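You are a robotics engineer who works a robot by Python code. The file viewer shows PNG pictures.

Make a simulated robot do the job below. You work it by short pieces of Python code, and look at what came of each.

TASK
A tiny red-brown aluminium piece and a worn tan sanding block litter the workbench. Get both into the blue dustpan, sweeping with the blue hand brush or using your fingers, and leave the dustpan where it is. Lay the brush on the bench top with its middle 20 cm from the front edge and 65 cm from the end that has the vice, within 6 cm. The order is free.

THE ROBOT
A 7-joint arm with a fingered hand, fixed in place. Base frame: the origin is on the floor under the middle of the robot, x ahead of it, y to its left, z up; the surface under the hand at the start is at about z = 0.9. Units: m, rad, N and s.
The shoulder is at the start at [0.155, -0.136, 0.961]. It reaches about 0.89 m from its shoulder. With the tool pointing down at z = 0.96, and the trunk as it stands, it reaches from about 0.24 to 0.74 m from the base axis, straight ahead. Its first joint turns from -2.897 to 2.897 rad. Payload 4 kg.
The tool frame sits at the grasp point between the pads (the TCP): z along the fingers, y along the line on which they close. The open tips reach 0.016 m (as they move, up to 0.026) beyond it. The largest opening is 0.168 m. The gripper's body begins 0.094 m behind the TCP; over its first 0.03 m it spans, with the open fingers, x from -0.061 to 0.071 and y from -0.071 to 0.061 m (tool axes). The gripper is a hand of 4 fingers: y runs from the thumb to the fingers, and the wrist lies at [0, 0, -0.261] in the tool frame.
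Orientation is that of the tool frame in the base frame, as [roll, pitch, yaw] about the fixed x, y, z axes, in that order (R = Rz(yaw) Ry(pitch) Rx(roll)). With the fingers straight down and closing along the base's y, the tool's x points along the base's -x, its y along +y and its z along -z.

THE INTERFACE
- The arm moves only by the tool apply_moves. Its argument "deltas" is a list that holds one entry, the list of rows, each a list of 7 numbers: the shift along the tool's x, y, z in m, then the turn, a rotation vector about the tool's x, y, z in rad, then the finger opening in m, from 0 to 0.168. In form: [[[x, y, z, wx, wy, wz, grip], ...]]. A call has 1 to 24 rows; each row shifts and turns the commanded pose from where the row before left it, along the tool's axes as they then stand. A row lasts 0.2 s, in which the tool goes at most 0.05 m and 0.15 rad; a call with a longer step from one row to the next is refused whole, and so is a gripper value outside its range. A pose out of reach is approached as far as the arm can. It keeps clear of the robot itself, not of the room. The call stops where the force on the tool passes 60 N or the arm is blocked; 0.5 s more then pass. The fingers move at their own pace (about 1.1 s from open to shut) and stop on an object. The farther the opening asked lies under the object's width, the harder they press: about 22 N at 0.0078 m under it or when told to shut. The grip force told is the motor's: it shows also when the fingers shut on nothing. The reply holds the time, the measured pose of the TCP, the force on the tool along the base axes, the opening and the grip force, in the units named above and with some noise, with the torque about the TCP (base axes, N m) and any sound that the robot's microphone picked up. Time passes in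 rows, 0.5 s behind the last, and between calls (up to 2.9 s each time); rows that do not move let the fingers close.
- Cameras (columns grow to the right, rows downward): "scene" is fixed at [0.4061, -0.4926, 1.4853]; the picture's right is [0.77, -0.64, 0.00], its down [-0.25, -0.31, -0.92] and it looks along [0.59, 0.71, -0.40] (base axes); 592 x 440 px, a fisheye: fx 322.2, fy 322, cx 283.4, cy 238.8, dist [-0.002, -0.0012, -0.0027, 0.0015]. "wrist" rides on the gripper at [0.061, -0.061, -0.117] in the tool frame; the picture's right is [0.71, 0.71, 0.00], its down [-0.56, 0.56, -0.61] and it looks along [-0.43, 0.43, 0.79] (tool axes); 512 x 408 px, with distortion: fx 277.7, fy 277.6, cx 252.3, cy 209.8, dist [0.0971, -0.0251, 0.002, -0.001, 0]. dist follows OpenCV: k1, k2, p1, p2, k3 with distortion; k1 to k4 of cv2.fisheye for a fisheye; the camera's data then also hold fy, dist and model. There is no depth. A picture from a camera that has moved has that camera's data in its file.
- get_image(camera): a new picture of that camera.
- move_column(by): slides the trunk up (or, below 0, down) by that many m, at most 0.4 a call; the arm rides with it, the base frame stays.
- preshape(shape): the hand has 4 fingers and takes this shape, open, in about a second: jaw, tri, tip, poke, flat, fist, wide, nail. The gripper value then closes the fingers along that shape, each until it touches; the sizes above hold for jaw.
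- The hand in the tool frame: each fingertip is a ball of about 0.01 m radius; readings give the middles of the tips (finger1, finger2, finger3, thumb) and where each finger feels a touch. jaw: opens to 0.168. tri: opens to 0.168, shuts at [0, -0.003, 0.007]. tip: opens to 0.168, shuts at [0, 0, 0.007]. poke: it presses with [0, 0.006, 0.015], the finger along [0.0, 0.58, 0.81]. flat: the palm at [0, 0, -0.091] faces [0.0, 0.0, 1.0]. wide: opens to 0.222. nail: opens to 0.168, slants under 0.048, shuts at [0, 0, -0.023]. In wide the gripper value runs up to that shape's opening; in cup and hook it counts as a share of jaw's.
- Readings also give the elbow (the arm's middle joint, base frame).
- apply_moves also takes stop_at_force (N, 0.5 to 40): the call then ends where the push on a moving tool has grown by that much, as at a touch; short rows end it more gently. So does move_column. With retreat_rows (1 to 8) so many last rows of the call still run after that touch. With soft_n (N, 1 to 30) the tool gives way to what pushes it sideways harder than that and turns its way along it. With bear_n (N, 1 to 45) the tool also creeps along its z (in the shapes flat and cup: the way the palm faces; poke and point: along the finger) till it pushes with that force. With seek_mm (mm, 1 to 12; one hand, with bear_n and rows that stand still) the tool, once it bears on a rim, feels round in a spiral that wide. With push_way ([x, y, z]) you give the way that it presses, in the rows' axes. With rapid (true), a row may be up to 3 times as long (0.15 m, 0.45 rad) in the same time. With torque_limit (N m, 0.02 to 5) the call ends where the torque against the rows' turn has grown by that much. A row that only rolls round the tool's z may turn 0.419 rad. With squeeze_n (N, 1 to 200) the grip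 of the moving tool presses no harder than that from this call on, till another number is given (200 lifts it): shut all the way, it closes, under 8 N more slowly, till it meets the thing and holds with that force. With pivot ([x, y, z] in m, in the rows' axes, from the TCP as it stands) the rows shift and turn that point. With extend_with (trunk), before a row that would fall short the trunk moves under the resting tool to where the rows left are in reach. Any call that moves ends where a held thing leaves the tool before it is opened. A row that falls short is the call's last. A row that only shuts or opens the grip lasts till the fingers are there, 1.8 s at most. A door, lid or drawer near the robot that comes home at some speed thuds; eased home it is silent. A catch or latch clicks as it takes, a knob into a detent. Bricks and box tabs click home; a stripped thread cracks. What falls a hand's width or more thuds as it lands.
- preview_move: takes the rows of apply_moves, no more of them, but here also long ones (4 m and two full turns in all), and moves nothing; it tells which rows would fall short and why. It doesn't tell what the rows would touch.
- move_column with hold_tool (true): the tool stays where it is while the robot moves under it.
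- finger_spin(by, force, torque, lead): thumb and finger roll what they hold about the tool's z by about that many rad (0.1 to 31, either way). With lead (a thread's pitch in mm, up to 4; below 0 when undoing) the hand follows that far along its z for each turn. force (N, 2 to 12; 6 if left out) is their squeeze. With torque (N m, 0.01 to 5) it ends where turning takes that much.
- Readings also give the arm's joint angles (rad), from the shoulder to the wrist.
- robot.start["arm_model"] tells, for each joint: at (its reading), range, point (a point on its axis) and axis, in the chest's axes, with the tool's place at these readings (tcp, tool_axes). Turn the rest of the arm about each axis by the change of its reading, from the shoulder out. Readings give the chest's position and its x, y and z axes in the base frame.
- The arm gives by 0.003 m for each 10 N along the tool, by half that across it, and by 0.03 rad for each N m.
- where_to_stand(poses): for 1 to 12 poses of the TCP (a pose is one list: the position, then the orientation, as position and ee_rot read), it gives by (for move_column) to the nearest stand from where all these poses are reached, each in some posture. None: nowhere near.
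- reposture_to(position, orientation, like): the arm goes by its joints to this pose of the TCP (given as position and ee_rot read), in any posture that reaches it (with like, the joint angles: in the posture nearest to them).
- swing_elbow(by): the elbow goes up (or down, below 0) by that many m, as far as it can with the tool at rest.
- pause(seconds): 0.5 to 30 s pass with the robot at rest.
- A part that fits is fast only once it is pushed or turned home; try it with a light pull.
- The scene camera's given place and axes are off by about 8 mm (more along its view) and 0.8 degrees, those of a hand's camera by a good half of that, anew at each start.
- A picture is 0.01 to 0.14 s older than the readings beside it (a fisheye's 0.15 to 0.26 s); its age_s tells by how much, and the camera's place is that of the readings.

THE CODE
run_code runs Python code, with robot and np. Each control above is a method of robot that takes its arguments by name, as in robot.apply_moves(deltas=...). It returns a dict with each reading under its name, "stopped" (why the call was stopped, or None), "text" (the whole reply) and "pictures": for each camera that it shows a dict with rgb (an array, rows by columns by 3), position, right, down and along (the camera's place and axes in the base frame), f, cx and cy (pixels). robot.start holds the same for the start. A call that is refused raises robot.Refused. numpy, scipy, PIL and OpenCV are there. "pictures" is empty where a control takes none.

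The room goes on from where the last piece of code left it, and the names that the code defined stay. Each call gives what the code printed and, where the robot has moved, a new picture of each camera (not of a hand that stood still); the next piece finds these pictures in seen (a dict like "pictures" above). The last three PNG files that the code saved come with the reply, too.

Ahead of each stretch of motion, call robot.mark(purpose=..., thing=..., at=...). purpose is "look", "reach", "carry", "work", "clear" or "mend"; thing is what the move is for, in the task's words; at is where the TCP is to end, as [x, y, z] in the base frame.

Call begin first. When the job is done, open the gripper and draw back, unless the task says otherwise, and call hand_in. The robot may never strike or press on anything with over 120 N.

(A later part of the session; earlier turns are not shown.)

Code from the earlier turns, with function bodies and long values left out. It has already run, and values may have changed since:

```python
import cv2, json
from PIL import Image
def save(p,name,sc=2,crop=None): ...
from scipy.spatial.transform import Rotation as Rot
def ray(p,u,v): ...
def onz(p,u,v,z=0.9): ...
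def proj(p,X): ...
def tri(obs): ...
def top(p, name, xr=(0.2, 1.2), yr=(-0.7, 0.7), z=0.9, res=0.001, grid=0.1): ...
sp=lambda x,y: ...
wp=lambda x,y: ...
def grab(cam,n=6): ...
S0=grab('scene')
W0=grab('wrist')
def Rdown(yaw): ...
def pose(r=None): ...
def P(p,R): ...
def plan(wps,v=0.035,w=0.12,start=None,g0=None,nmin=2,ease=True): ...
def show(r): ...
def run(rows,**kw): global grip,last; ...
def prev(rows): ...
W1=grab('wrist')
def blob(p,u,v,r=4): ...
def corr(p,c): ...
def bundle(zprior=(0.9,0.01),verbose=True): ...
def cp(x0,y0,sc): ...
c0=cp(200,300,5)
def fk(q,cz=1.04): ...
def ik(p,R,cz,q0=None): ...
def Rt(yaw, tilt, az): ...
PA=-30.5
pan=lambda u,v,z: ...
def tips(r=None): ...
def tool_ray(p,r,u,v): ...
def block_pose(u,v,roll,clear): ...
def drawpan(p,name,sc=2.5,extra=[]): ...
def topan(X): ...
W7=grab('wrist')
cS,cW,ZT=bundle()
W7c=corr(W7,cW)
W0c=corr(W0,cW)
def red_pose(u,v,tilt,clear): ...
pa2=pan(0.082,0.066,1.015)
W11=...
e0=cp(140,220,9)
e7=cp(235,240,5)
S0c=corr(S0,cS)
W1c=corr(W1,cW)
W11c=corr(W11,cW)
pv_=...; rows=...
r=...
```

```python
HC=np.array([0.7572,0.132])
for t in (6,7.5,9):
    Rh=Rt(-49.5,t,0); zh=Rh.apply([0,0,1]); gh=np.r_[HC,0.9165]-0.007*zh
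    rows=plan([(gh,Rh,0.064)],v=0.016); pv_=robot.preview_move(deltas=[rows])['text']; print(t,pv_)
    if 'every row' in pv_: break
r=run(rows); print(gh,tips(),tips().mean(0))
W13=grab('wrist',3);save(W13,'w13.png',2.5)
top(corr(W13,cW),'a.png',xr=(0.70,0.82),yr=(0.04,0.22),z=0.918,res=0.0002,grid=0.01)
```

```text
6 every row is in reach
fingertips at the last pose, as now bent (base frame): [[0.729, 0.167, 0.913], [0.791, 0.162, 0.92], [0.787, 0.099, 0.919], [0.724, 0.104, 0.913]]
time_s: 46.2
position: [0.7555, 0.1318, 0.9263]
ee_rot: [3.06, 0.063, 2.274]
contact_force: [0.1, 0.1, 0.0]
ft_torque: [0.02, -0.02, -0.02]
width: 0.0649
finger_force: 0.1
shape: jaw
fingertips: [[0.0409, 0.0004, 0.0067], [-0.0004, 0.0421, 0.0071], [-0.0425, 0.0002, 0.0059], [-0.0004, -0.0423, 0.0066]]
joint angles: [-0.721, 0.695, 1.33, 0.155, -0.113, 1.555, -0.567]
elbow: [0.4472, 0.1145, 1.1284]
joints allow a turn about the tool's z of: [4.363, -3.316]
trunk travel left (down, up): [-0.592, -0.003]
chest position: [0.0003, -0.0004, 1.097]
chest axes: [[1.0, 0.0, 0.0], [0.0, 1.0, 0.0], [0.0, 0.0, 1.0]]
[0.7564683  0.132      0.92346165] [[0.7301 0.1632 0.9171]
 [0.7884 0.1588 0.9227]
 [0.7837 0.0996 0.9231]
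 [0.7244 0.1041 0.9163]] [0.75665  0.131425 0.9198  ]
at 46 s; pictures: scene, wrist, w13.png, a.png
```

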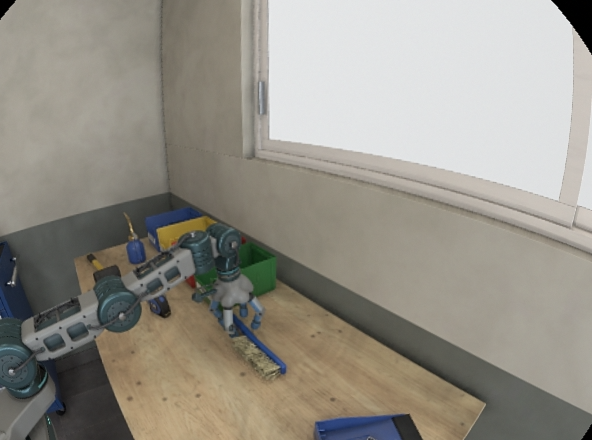

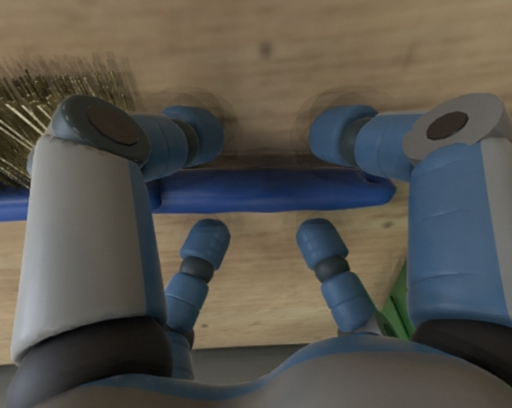

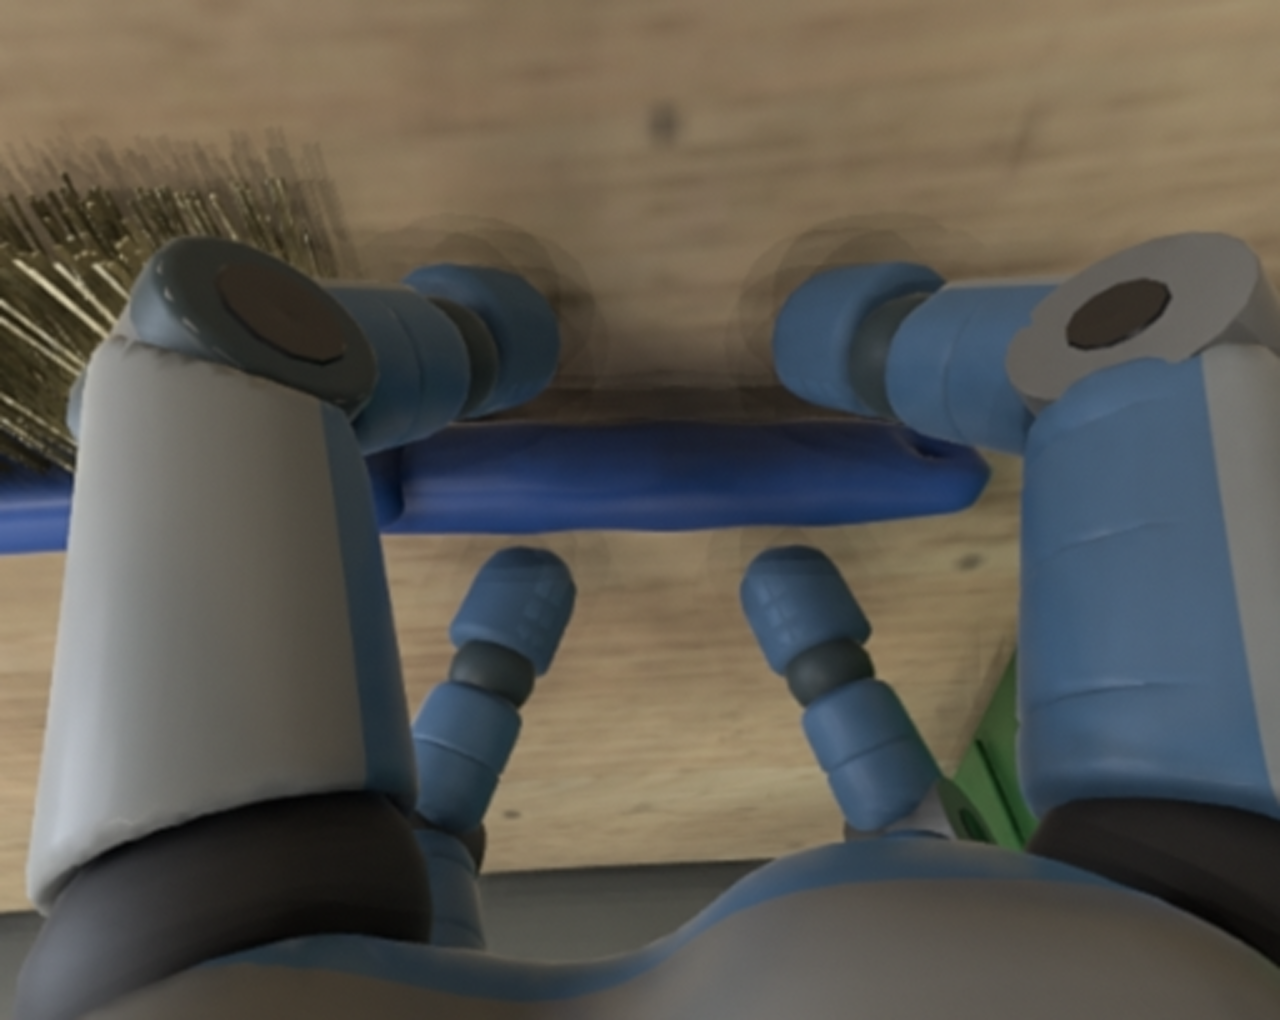

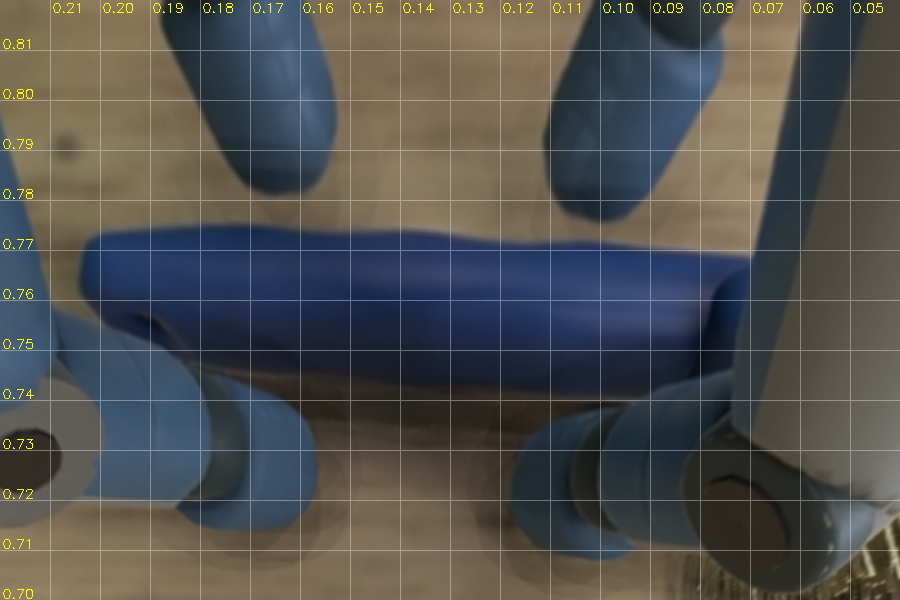

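```python
p0,R0=pose(); d=R0.inv().apply([0.0005,0,-0.0045])
r=run([[*map(float,d),0,0,0,0.055],[0,0,0,0,0,0,0.0]],squeeze_n=16); print(tips())
W14=grab('wrist',3);save(W14,'w14.png',2.5)
```

```text
time_s: 47.2
position: [0.7566, 0.1326, 0.9199]
ee_rot: [3.062, 0.063, 2.274]
contact_force: [-1.6, -0.5, 1.9]
ft_torque: [0.0, 0.11, -0.01]
width: 0.0442
finger_force: 0.2
shape: jaw
fingertips: [[0.0312, 0.0004, 0.0076], [0.0, 0.0311, 0.0073], [-0.0334, 0.0001, 0.0061], [-0.0007, -0.0311, 0.0063]]
touch: [[0.0301, -0.0025, 0.0152], -, -, [0.0046, -0.0326, 0.0172]]
joint angles: [-0.703, 0.67, 1.33, 0.143, -0.091, 1.567, -0.581]
elbow: [0.4505, 0.1158, 1.1162]
joints allow a turn about the tool's z of: [4.363, -3.316]
trunk travel left (down, up): [-0.582, 0.007]
chest position: [-0.0009, 0.0003, 1.0891]
chest axes: [[1.0, 0.0, 0.0001], [0.0, 1.0, 0.0], [-0.0001, 0.0, 1.0]]
[[0.7375 0.1566 0.9104]
 [0.7809 0.1528 0.9151]
 [0.7788 0.1073 0.9159]
 [0.7341 0.1119 0.9112]]
at 47 s; pictures: scene, wrist, w14.png
```

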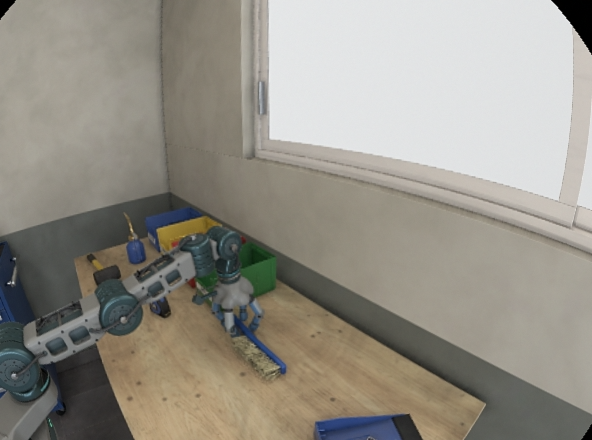

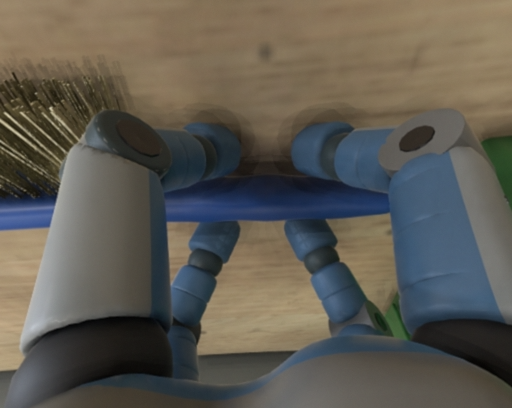

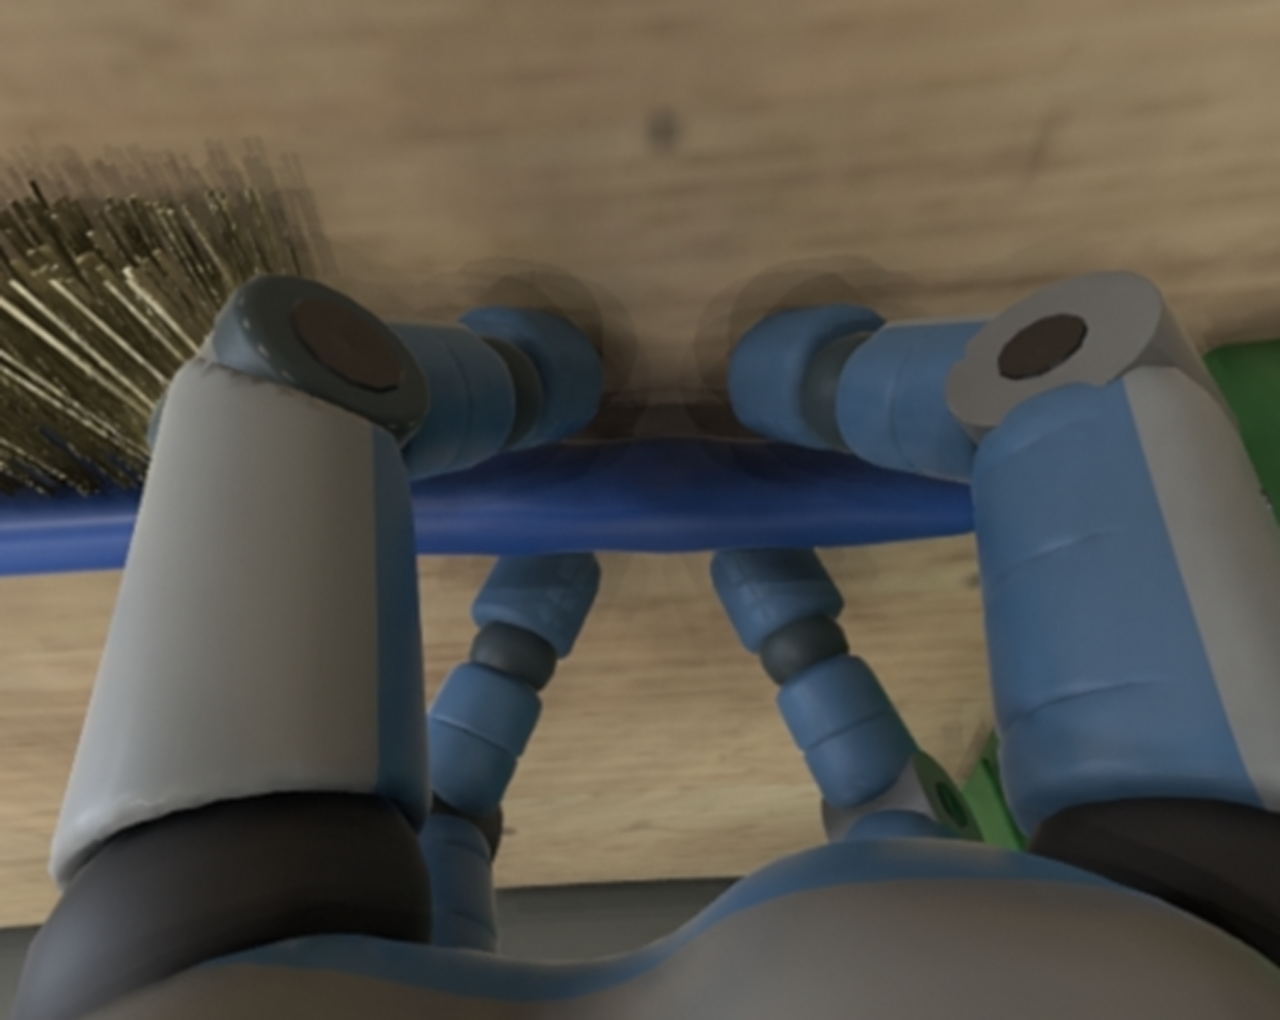

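```python
p0,R0=pose(); d=R0.inv().apply([0,0,0.0015])
r=run([[*map(float,d),0,0,0,0.0]]+[[0,0,0,0,0,0,0.0]]*3); print(tips())
W15=grab('wrist',3);save(W15,'w15.png',2.5);S15=grab('scene',4);save(S15,'a.png',8,(195,280,315,395))
```

```text
time_s: 48.5
position: [0.7578, 0.1326, 0.9193]
ee_rot: [3.061, 0.062, 2.273]
contact_force: [0.3, -0.6, -0.8]
mean force: [-0.36, -0.03, -0.44]
ft_torque: [0.09, 0.03, -0.02]
width: 0.0355
finger_force: 16.0
shape: jaw
fingertips: [[0.0246, 0.0004, 0.0062], [0.0002, 0.025, 0.0056], [-0.0258, -0.0002, 0.0059], [-0.0004, -0.025, 0.0056]]
touch: [[0.0199, 0.0049, 0.0069], [0.0042, 0.0204, 0.005], [-0.0207, -0.0051, 0.0051], [-0.0048, -0.021, 0.0057]]
joint angles: [-0.703, 0.668, 1.314, 0.176, -0.08, 1.552, -0.59]
elbow: [0.4498, 0.1158, 1.1204]
joints allow a turn about the tool's z of: [4.363, -3.316]
trunk travel left (down, up): [-0.572, 0.017]
chest position: [-0.0007, 0.0004, 1.0891]
chest axes: [[1.0, -0.0001, -0.0001], [0.0001, 1.0, -0.0001], [0.0001, 0.0001, 1.0]]
[[0.7429 0.1516 0.9116]
 [0.7772 0.149  0.9157]
 [0.7749 0.1128 0.915 ]
 [0.7397 0.1161 0.9117]]
at 49 s; pictures: scene, wrist, w15.png, a.png
```

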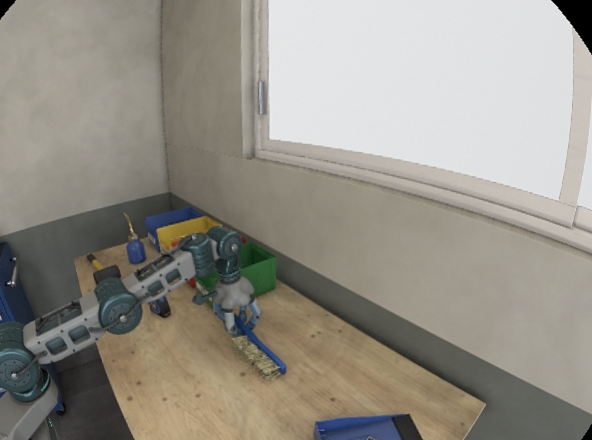

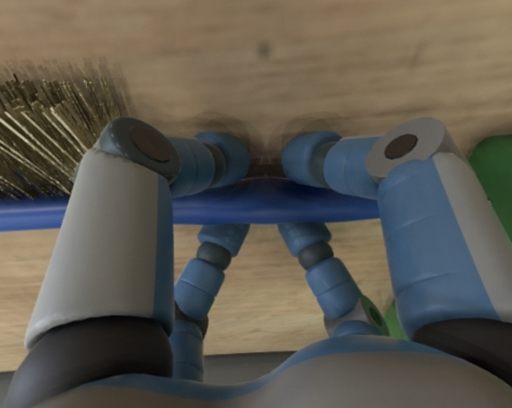

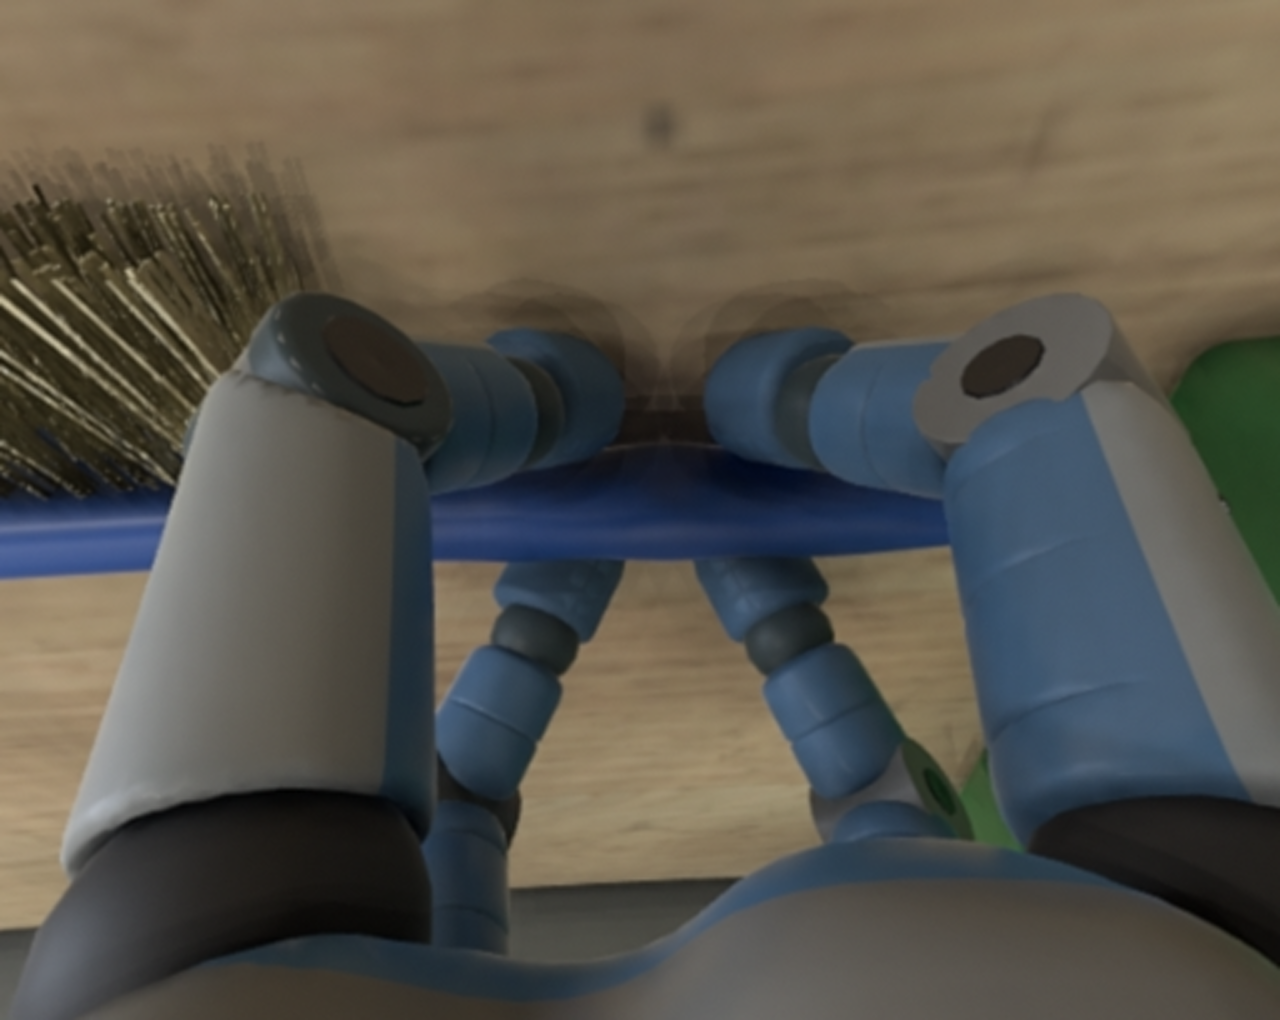

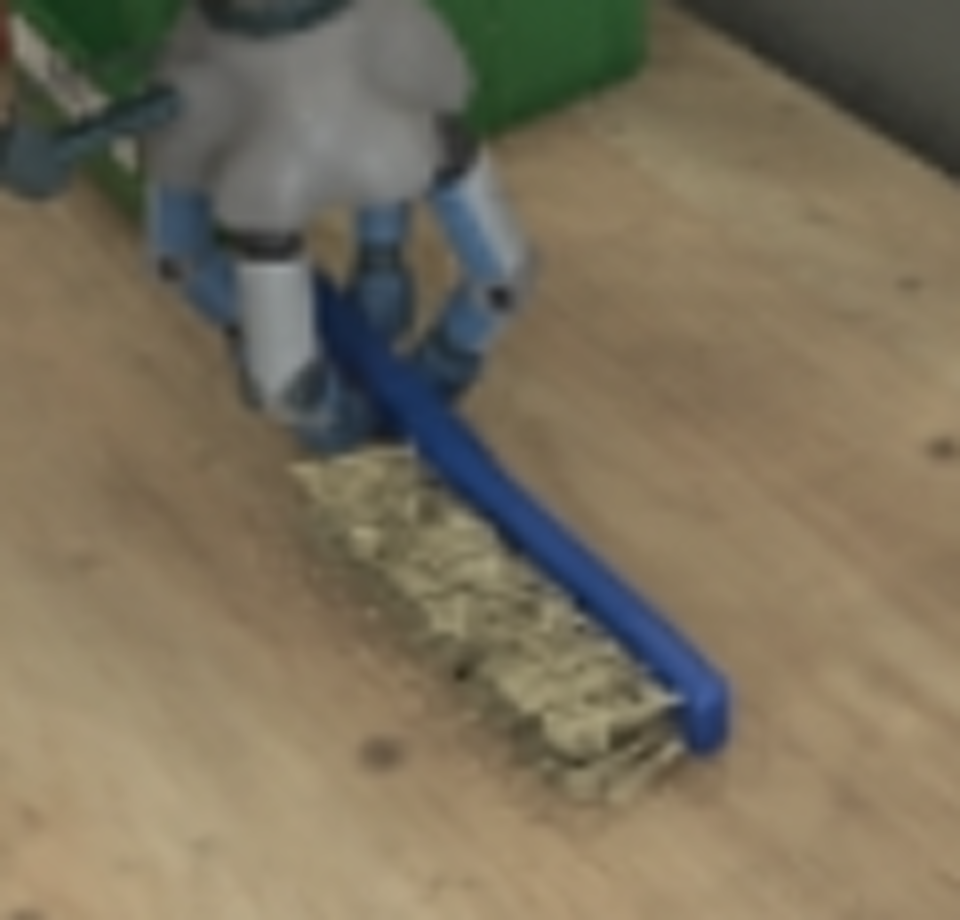

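```python
print('tape',onz(W7c,*wp(1098,72),ZT),onz(W7c,*wp(1275,110),ZT))
p0,R0=pose()
ref=np.array([0.735,0.057,p0[2]]); goal=np.array([0.5655,0.152,p0[2]])
Rz=Rot.from_euler('z',18,degrees=True); pg=goal+Rz.apply(p0-ref); Rg=Rz*R0; print(pg)
robot.mark(purpose='carry',thing='blue hand brush',at=[float(x) for x in pg])
rows=plan([(p0+[-0.012,0,0.025],R0,0.),((p0+pg)/2+[0,-0.01,0.045],Rot.from_euler('z',10,degrees=True)*R0,0.),(pg+[0,0,0.022],Rg,0.)],v=0.022)
pv_=robot.preview_move(deltas=[rows])['text']; print(len(rows),pv_)
if 'every row' in pv_:
    r=run(rows); print(tips())
    W16=grab('wrist',3);save(W16,'w16.png',2.5);S16=grab('scene',4);save(S16,'a.png',7,(110,280,260,410))
```

```text
tape [0.598294   0.31487278 0.89903132] [0.64376454 0.33214299 0.89903132]
[0.5638224  0.23094546 0.9193    ]
12 every row is in reach
fingertips at the last pose, as now bent (base frame): [[0.542, 0.244, 0.934], [0.577, 0.252, 0.937], [0.585, 0.217, 0.937], [0.551, 0.209, 0.934]]
time_s: 51.4
position: [0.563, 0.2321, 0.9426]
ee_rot: [3.057, 0.065, 2.59]
contact_force: [-0.9, 0.5, -2.2]
ft_torque: [0.24, 0.07, -0.06]
width: 0.0347
finger_force: 16.1
shape: jaw
fingertips: [[0.0246, 0.0004, 0.0062], [-0.0003, 0.0245, 0.0053], [-0.0258, -0.0002, 0.0059], [-0.0004, -0.025, 0.0056]]
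touch: [[0.0199, 0.0057, 0.0073], [0.0048, 0.0205, 0.0055], [-0.0195, -0.0059, 0.0049], [-0.0053, -0.0199, 0.0056]]
joint angles: [-1.899, 1.819, 1.114, 0.443, -0.305, 1.478, -0.635]
elbow: [0.2582, 0.1748, 1.1637]
joints allow a turn about the tool's z of: [3.84, -3.316]
trunk travel left (down, up): [-0.572, 0.017]
chest position: [0.0007, 0.0003, 1.0783]
chest axes: [[1.0, 0.0, -0.0003], [0.0, 1.0, -0.0001], [0.0003, 0.0001, 1.0]]
[[0.5429 0.2455 0.9349]
 [0.5765 0.253  0.9394]
 [0.5854 0.2187 0.9384]
 [0.551  0.2108 0.9349]]
at 51 s; pictures: scene, wrist, w16.png, a.png
```

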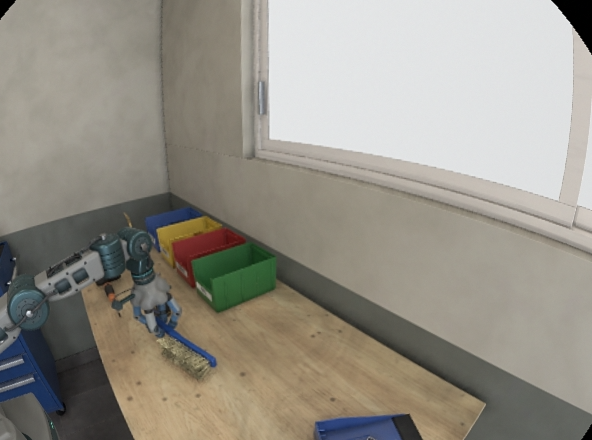

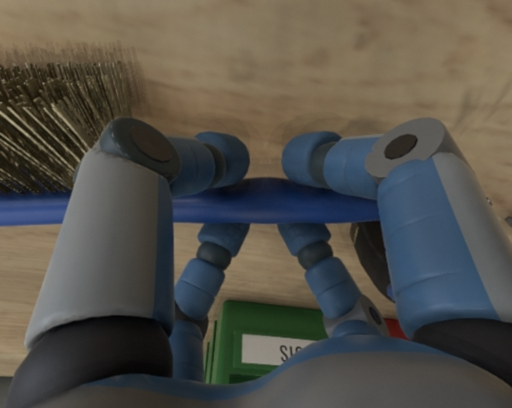

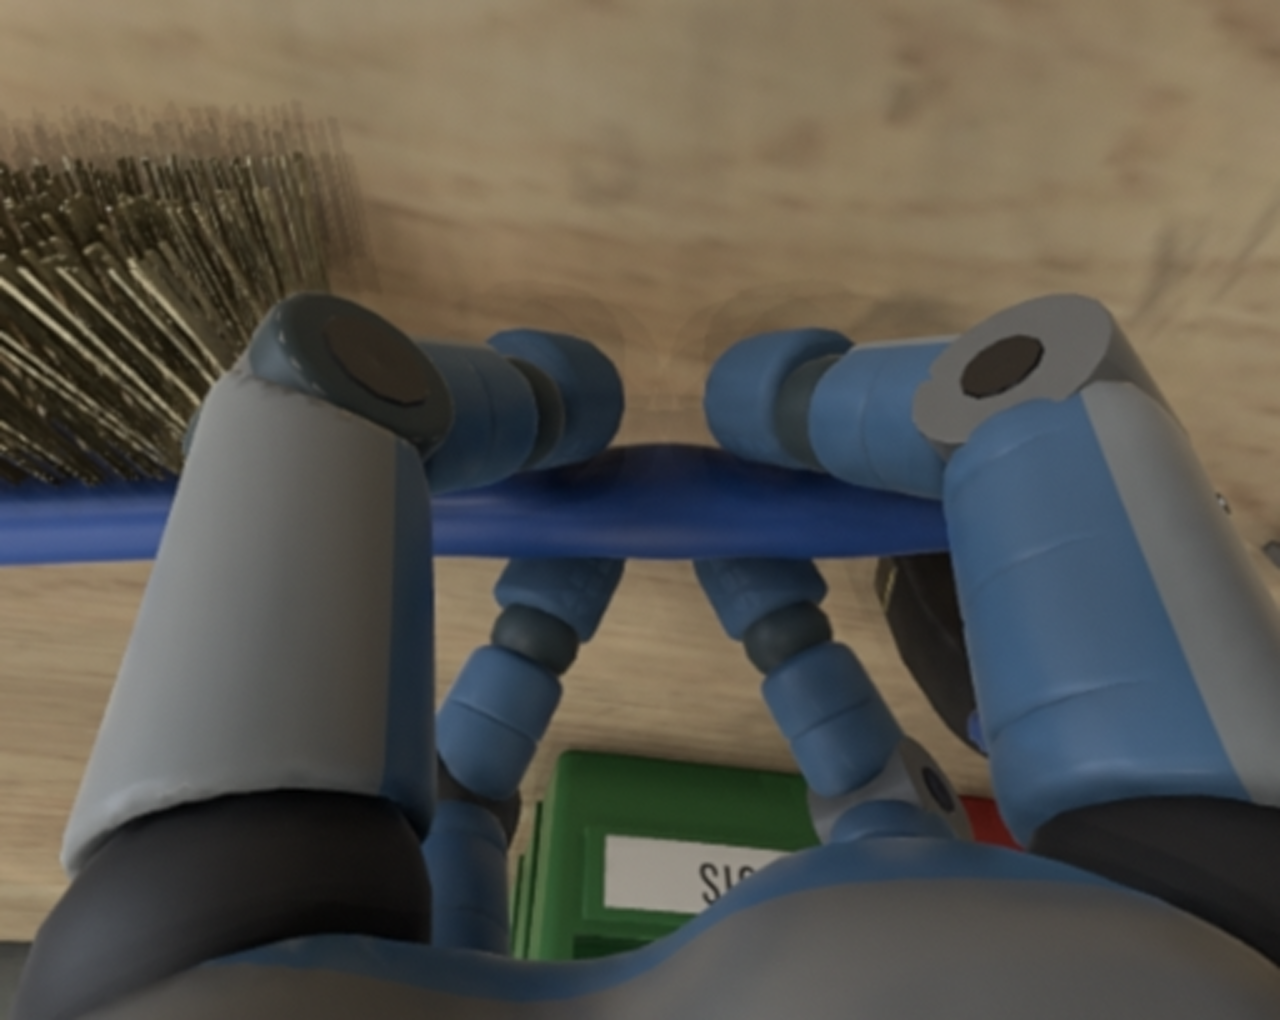

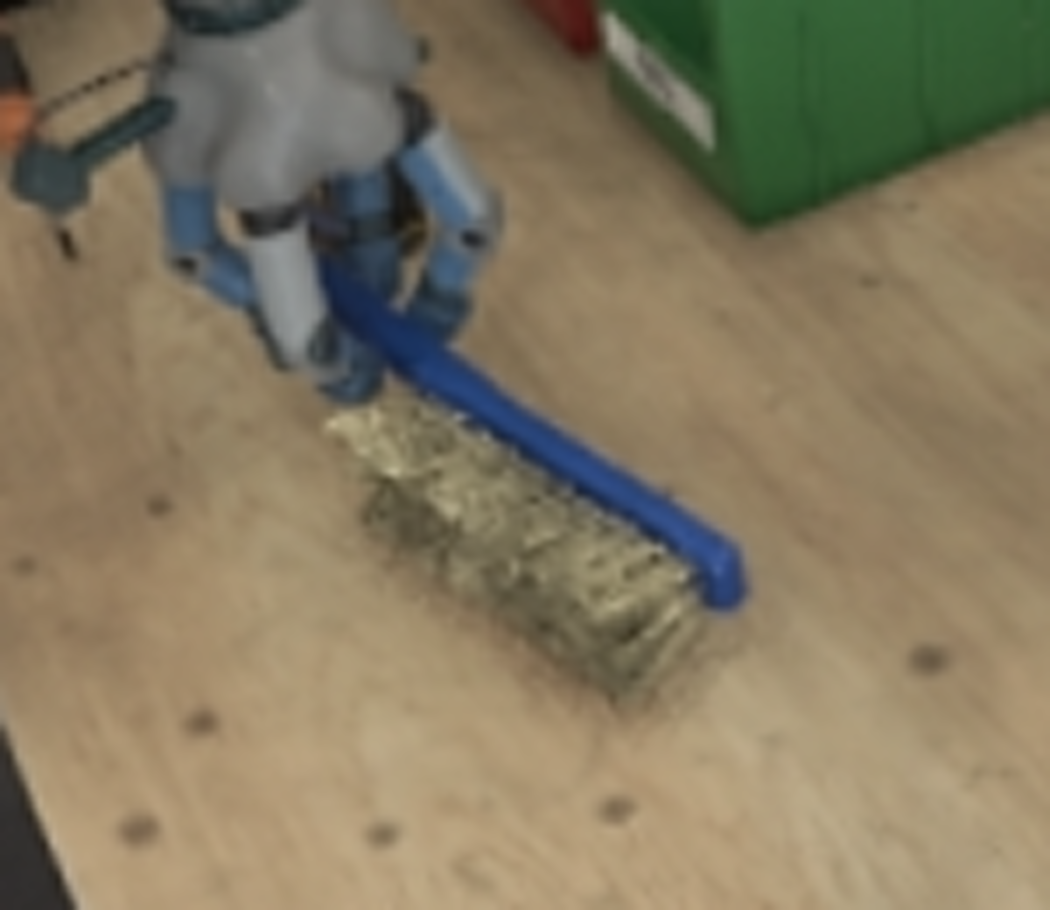

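```python
p0,R0=pose()
rows=plan([(np.r_[pg[:2],0.9208],R0,0.)],v=0.008,ease=False)
r=run(rows,stop_at_force=4); print(r['stopped'],tips())
```

```text
time_s: 52.8
position: [0.564, 0.2292, 0.9208]
ee_rot: [3.066, 0.071, 2.589]
contact_force: [0.5, -1.2, -1.9]
ft_torque: [0.08, 0.02, -0.02]
width: 0.0347
finger_force: 16.3
shape: jaw
fingertips: [[0.0246, 0.0004, 0.0062], [-0.0003, 0.0245, 0.0053], [-0.0258, -0.0002, 0.0059], [-0.0004, -0.025, 0.0056]]
touch: [[0.0198, 0.0052, 0.0072], [0.0034, 0.0197, 0.0058], [-0.0201, -0.0045, 0.0051], [-0.0055, -0.0197, 0.0059]]
joint angles: [-1.936, 1.845, 1.225, 0.311, -0.258, 1.503, -0.672]
elbow: [0.2624, 0.1772, 1.1343]
joints allow a turn about the tool's z of: [3.84, -3.316]
trunk travel left (down, up): [-0.562, 0.027]
chest position: [0.0005, 0.0004, 1.0783]
chest axes: [[1.0, 0.0, -0.0001], [0.0, 1.0, -0.0002], [0.0001, 0.0002, 1.0]]
None [[0.5439 0.2426 0.9129]
 [0.5775 0.25   0.9174]
 [0.5864 0.2157 0.9167]
 [0.5519 0.2079 0.9134]]
at 53 s; pictures: scene, wrist
```

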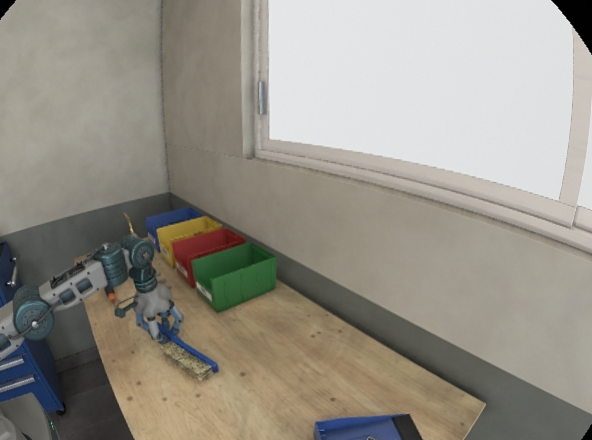

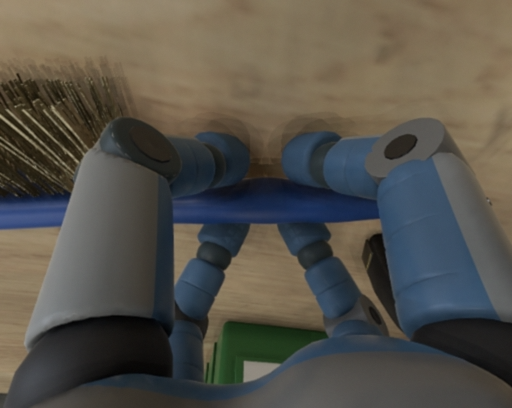

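```python
pe=np.array([0.52,0.20,1.09])
robot.mark(purpose='clear',thing='blue hand brush',at=[float(x) for x in pe])
r=run([[0,0,0,0,0,0,0.062]]); print(tips())
if r['width']>0.055 and np.linalg.norm(r['contact_force'])<5:
    p0,R0=pose()
    rows=plan([(p0+[0,0,0.05],R0,0.064),(p0+[-0.015,-0.01,0.10],R0,0.10),(pe,R0,0.168)],v=0.03); prev(rows); r=run(rows)
    W17=grab('wrist');S17=grab('scene');W17c=corr(W17,cW);S17c=corr(S17,cS)
    top(W17c,'a.png',xr=(0.34,0.74),yr=(-0.05,0.45),z=0.918,res=0.0005,grid=0.05)
    top(S17c,'b.png',xr=(0.34,0.74),yr=(-0.05,0.45),z=0.918,res=0.0005,grid=0.05)
    Image.fromarray(cv2.resize(np.vstack([S0['rgb'][400:440,300:440],S17['rgb'][400:440,300:440]]),None,fx=8,fy=8,interpolation=cv2.INTER_CUBIC)).save('c.png')
```

```text
time_s: 54.8
position: [0.5635, 0.2298, 0.9205]
ee_rot: [3.066, 0.062, 2.59]
contact_force: [0.3, 0.3, 1.1]
mean force: [0.23, 0.13, 0.41]
ft_torque: [-0.01, 0.01, -0.04]
width: 0.0605
finger_force: 0.0
shape: jaw
fingertips: [[0.0394, 0.0002, 0.0071], [0.0002, 0.0398, 0.0079], [-0.0399, 0.0001, 0.0075], [-0.0001, -0.0384, 0.0064]]
touch: [-, -, -, [0.0057, -0.0417, 0.0167]]
joint angles: [-1.92, 1.834, 1.197, 0.361, -0.274, 1.485, -0.661]
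elbow: [0.262, 0.1784, 1.14]
joints allow a turn about the tool's z of: [3.84, -3.316]
trunk travel left (down, up): [-0.562, 0.027]
chest position: [0.0003, 0.0004, 1.0784]
chest axes: [[1.0, 0.0, 0.0001], [0.0, 1.0, -0.0002], [-0.0001, 0.0002, 1.0]]
[[0.5308 0.2508 0.911 ]
 [0.5847 0.2641 0.9156]
 [0.5982 0.2093 0.9155]
 [0.5443 0.1972 0.9112]]
8 rows: every row is in reach
fingertips at the last pose, as now bent (base frame): [[0.486, 0.22, 1.08], [0.541, 0.233, 1.085], [0.555, 0.178, 1.085], [0.5, 0.166, 1.08]]
time_s: 56.9
position: [0.5185, 0.1983, 1.0899]
ee_rot: [3.067, 0.064, 2.586]
contact_force: [0.6, 0.5, 0.0]
ft_torque: [-0.02, -0.01, 0.03]
width: 0.1676
finger_force: 0.0
shape: jaw
fingertips: [[0.0934, -0.0001, 0.0068], [-0.0005, 0.0927, 0.0067], [-0.0932, 0.0011, 0.0067], [-0.0002, -0.0934, 0.0068]]
joint angles: [-1.459, 1.492, 0.424, 1.108, -0.553, 1.504, -0.501]
elbow: [0.2211, 0.1609, 1.3019]
joints allow a turn about the tool's z of: [3.84, -3.316]
trunk travel left (down, up): [-0.57, 0.019]
chest position: [0.0004, 0.0004, 1.0783]
chest axes: [[1.0, 0.0, 0.0], [0.0, 1.0, -0.0002], [0.0, 0.0002, 1.0]]
at 57 s; pictures: scene, wrist, a.png, b.png, c.png
```

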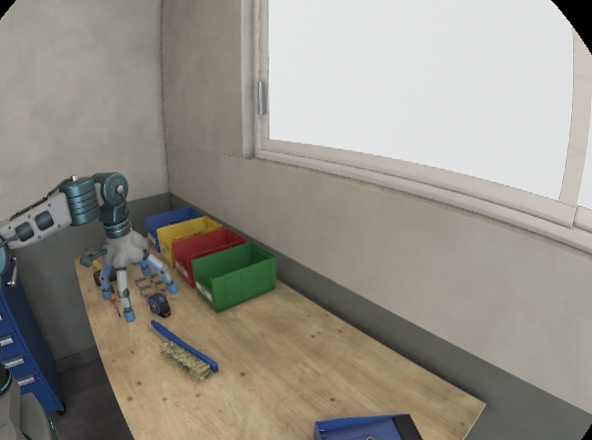

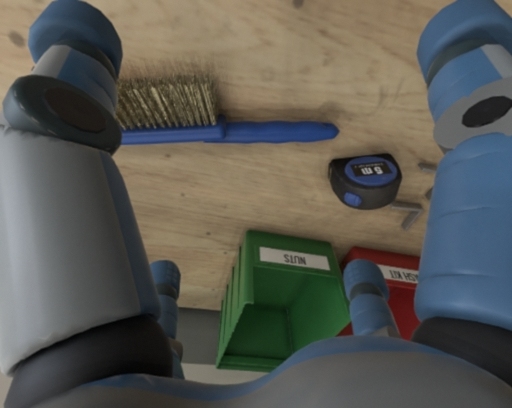

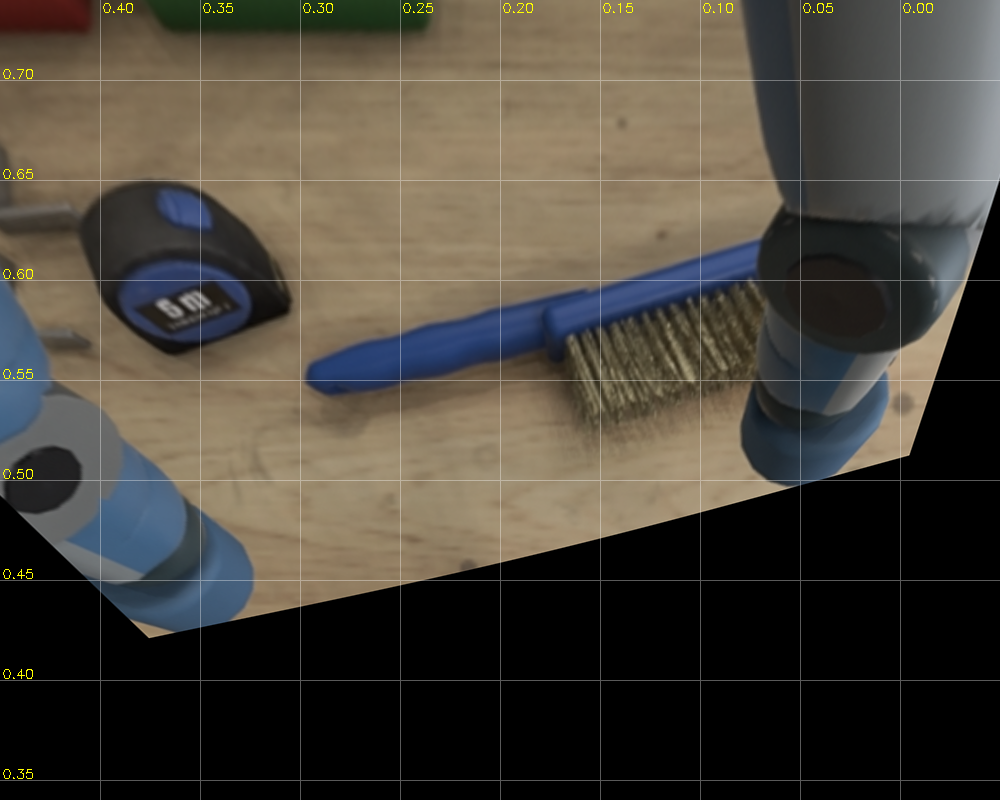

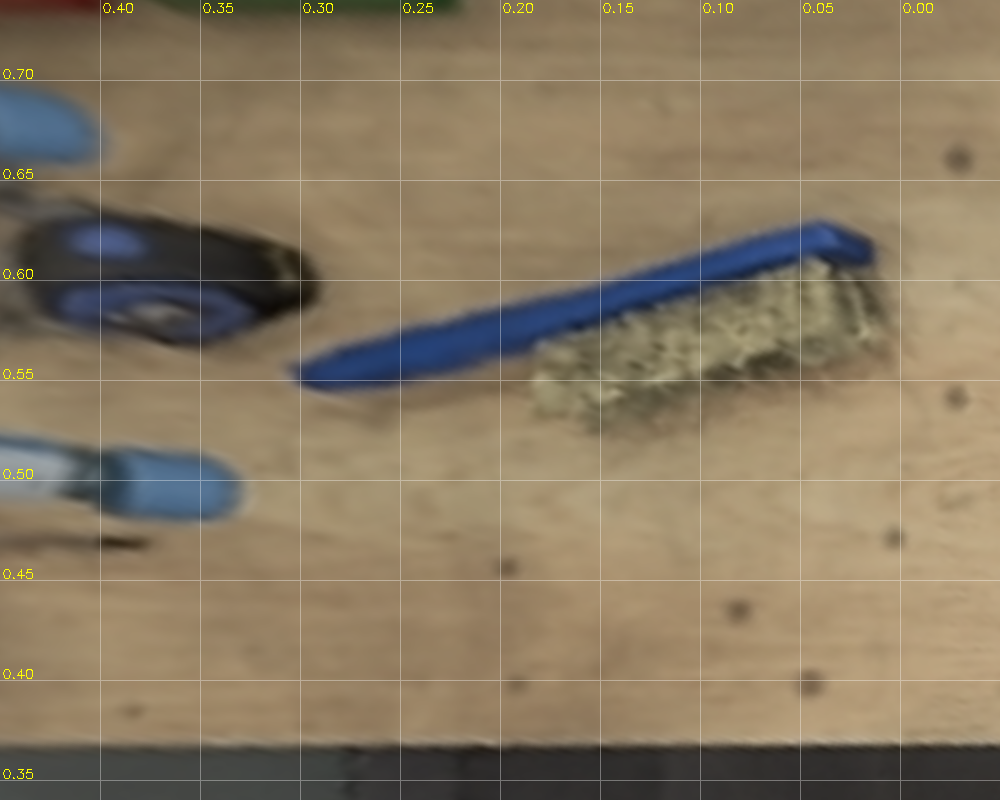

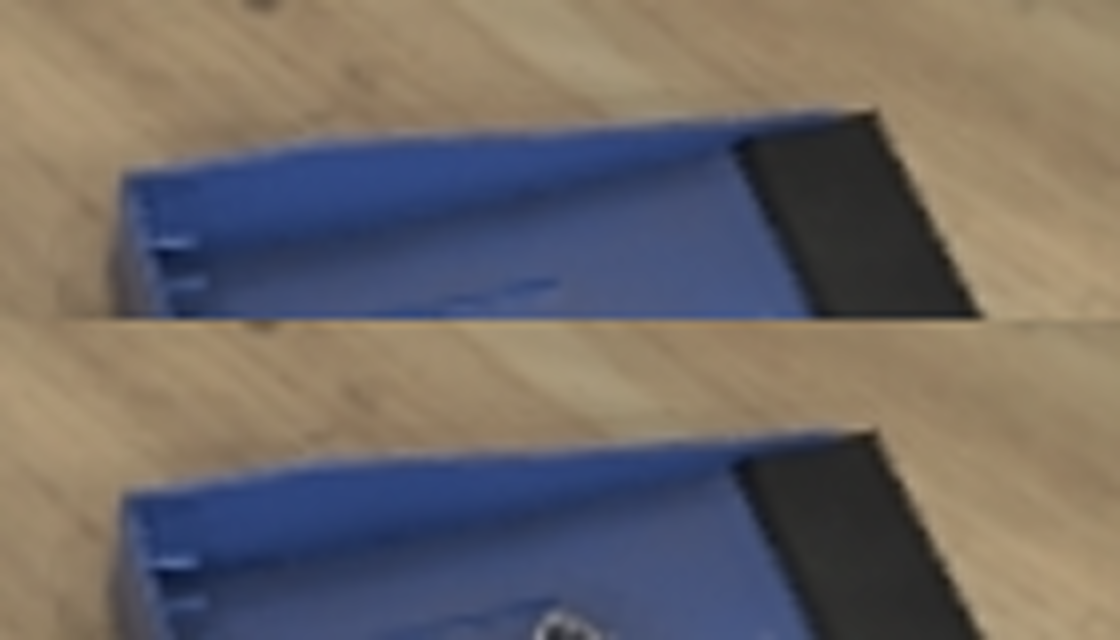

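Request:
hand_in()

```text
Handed in.
```

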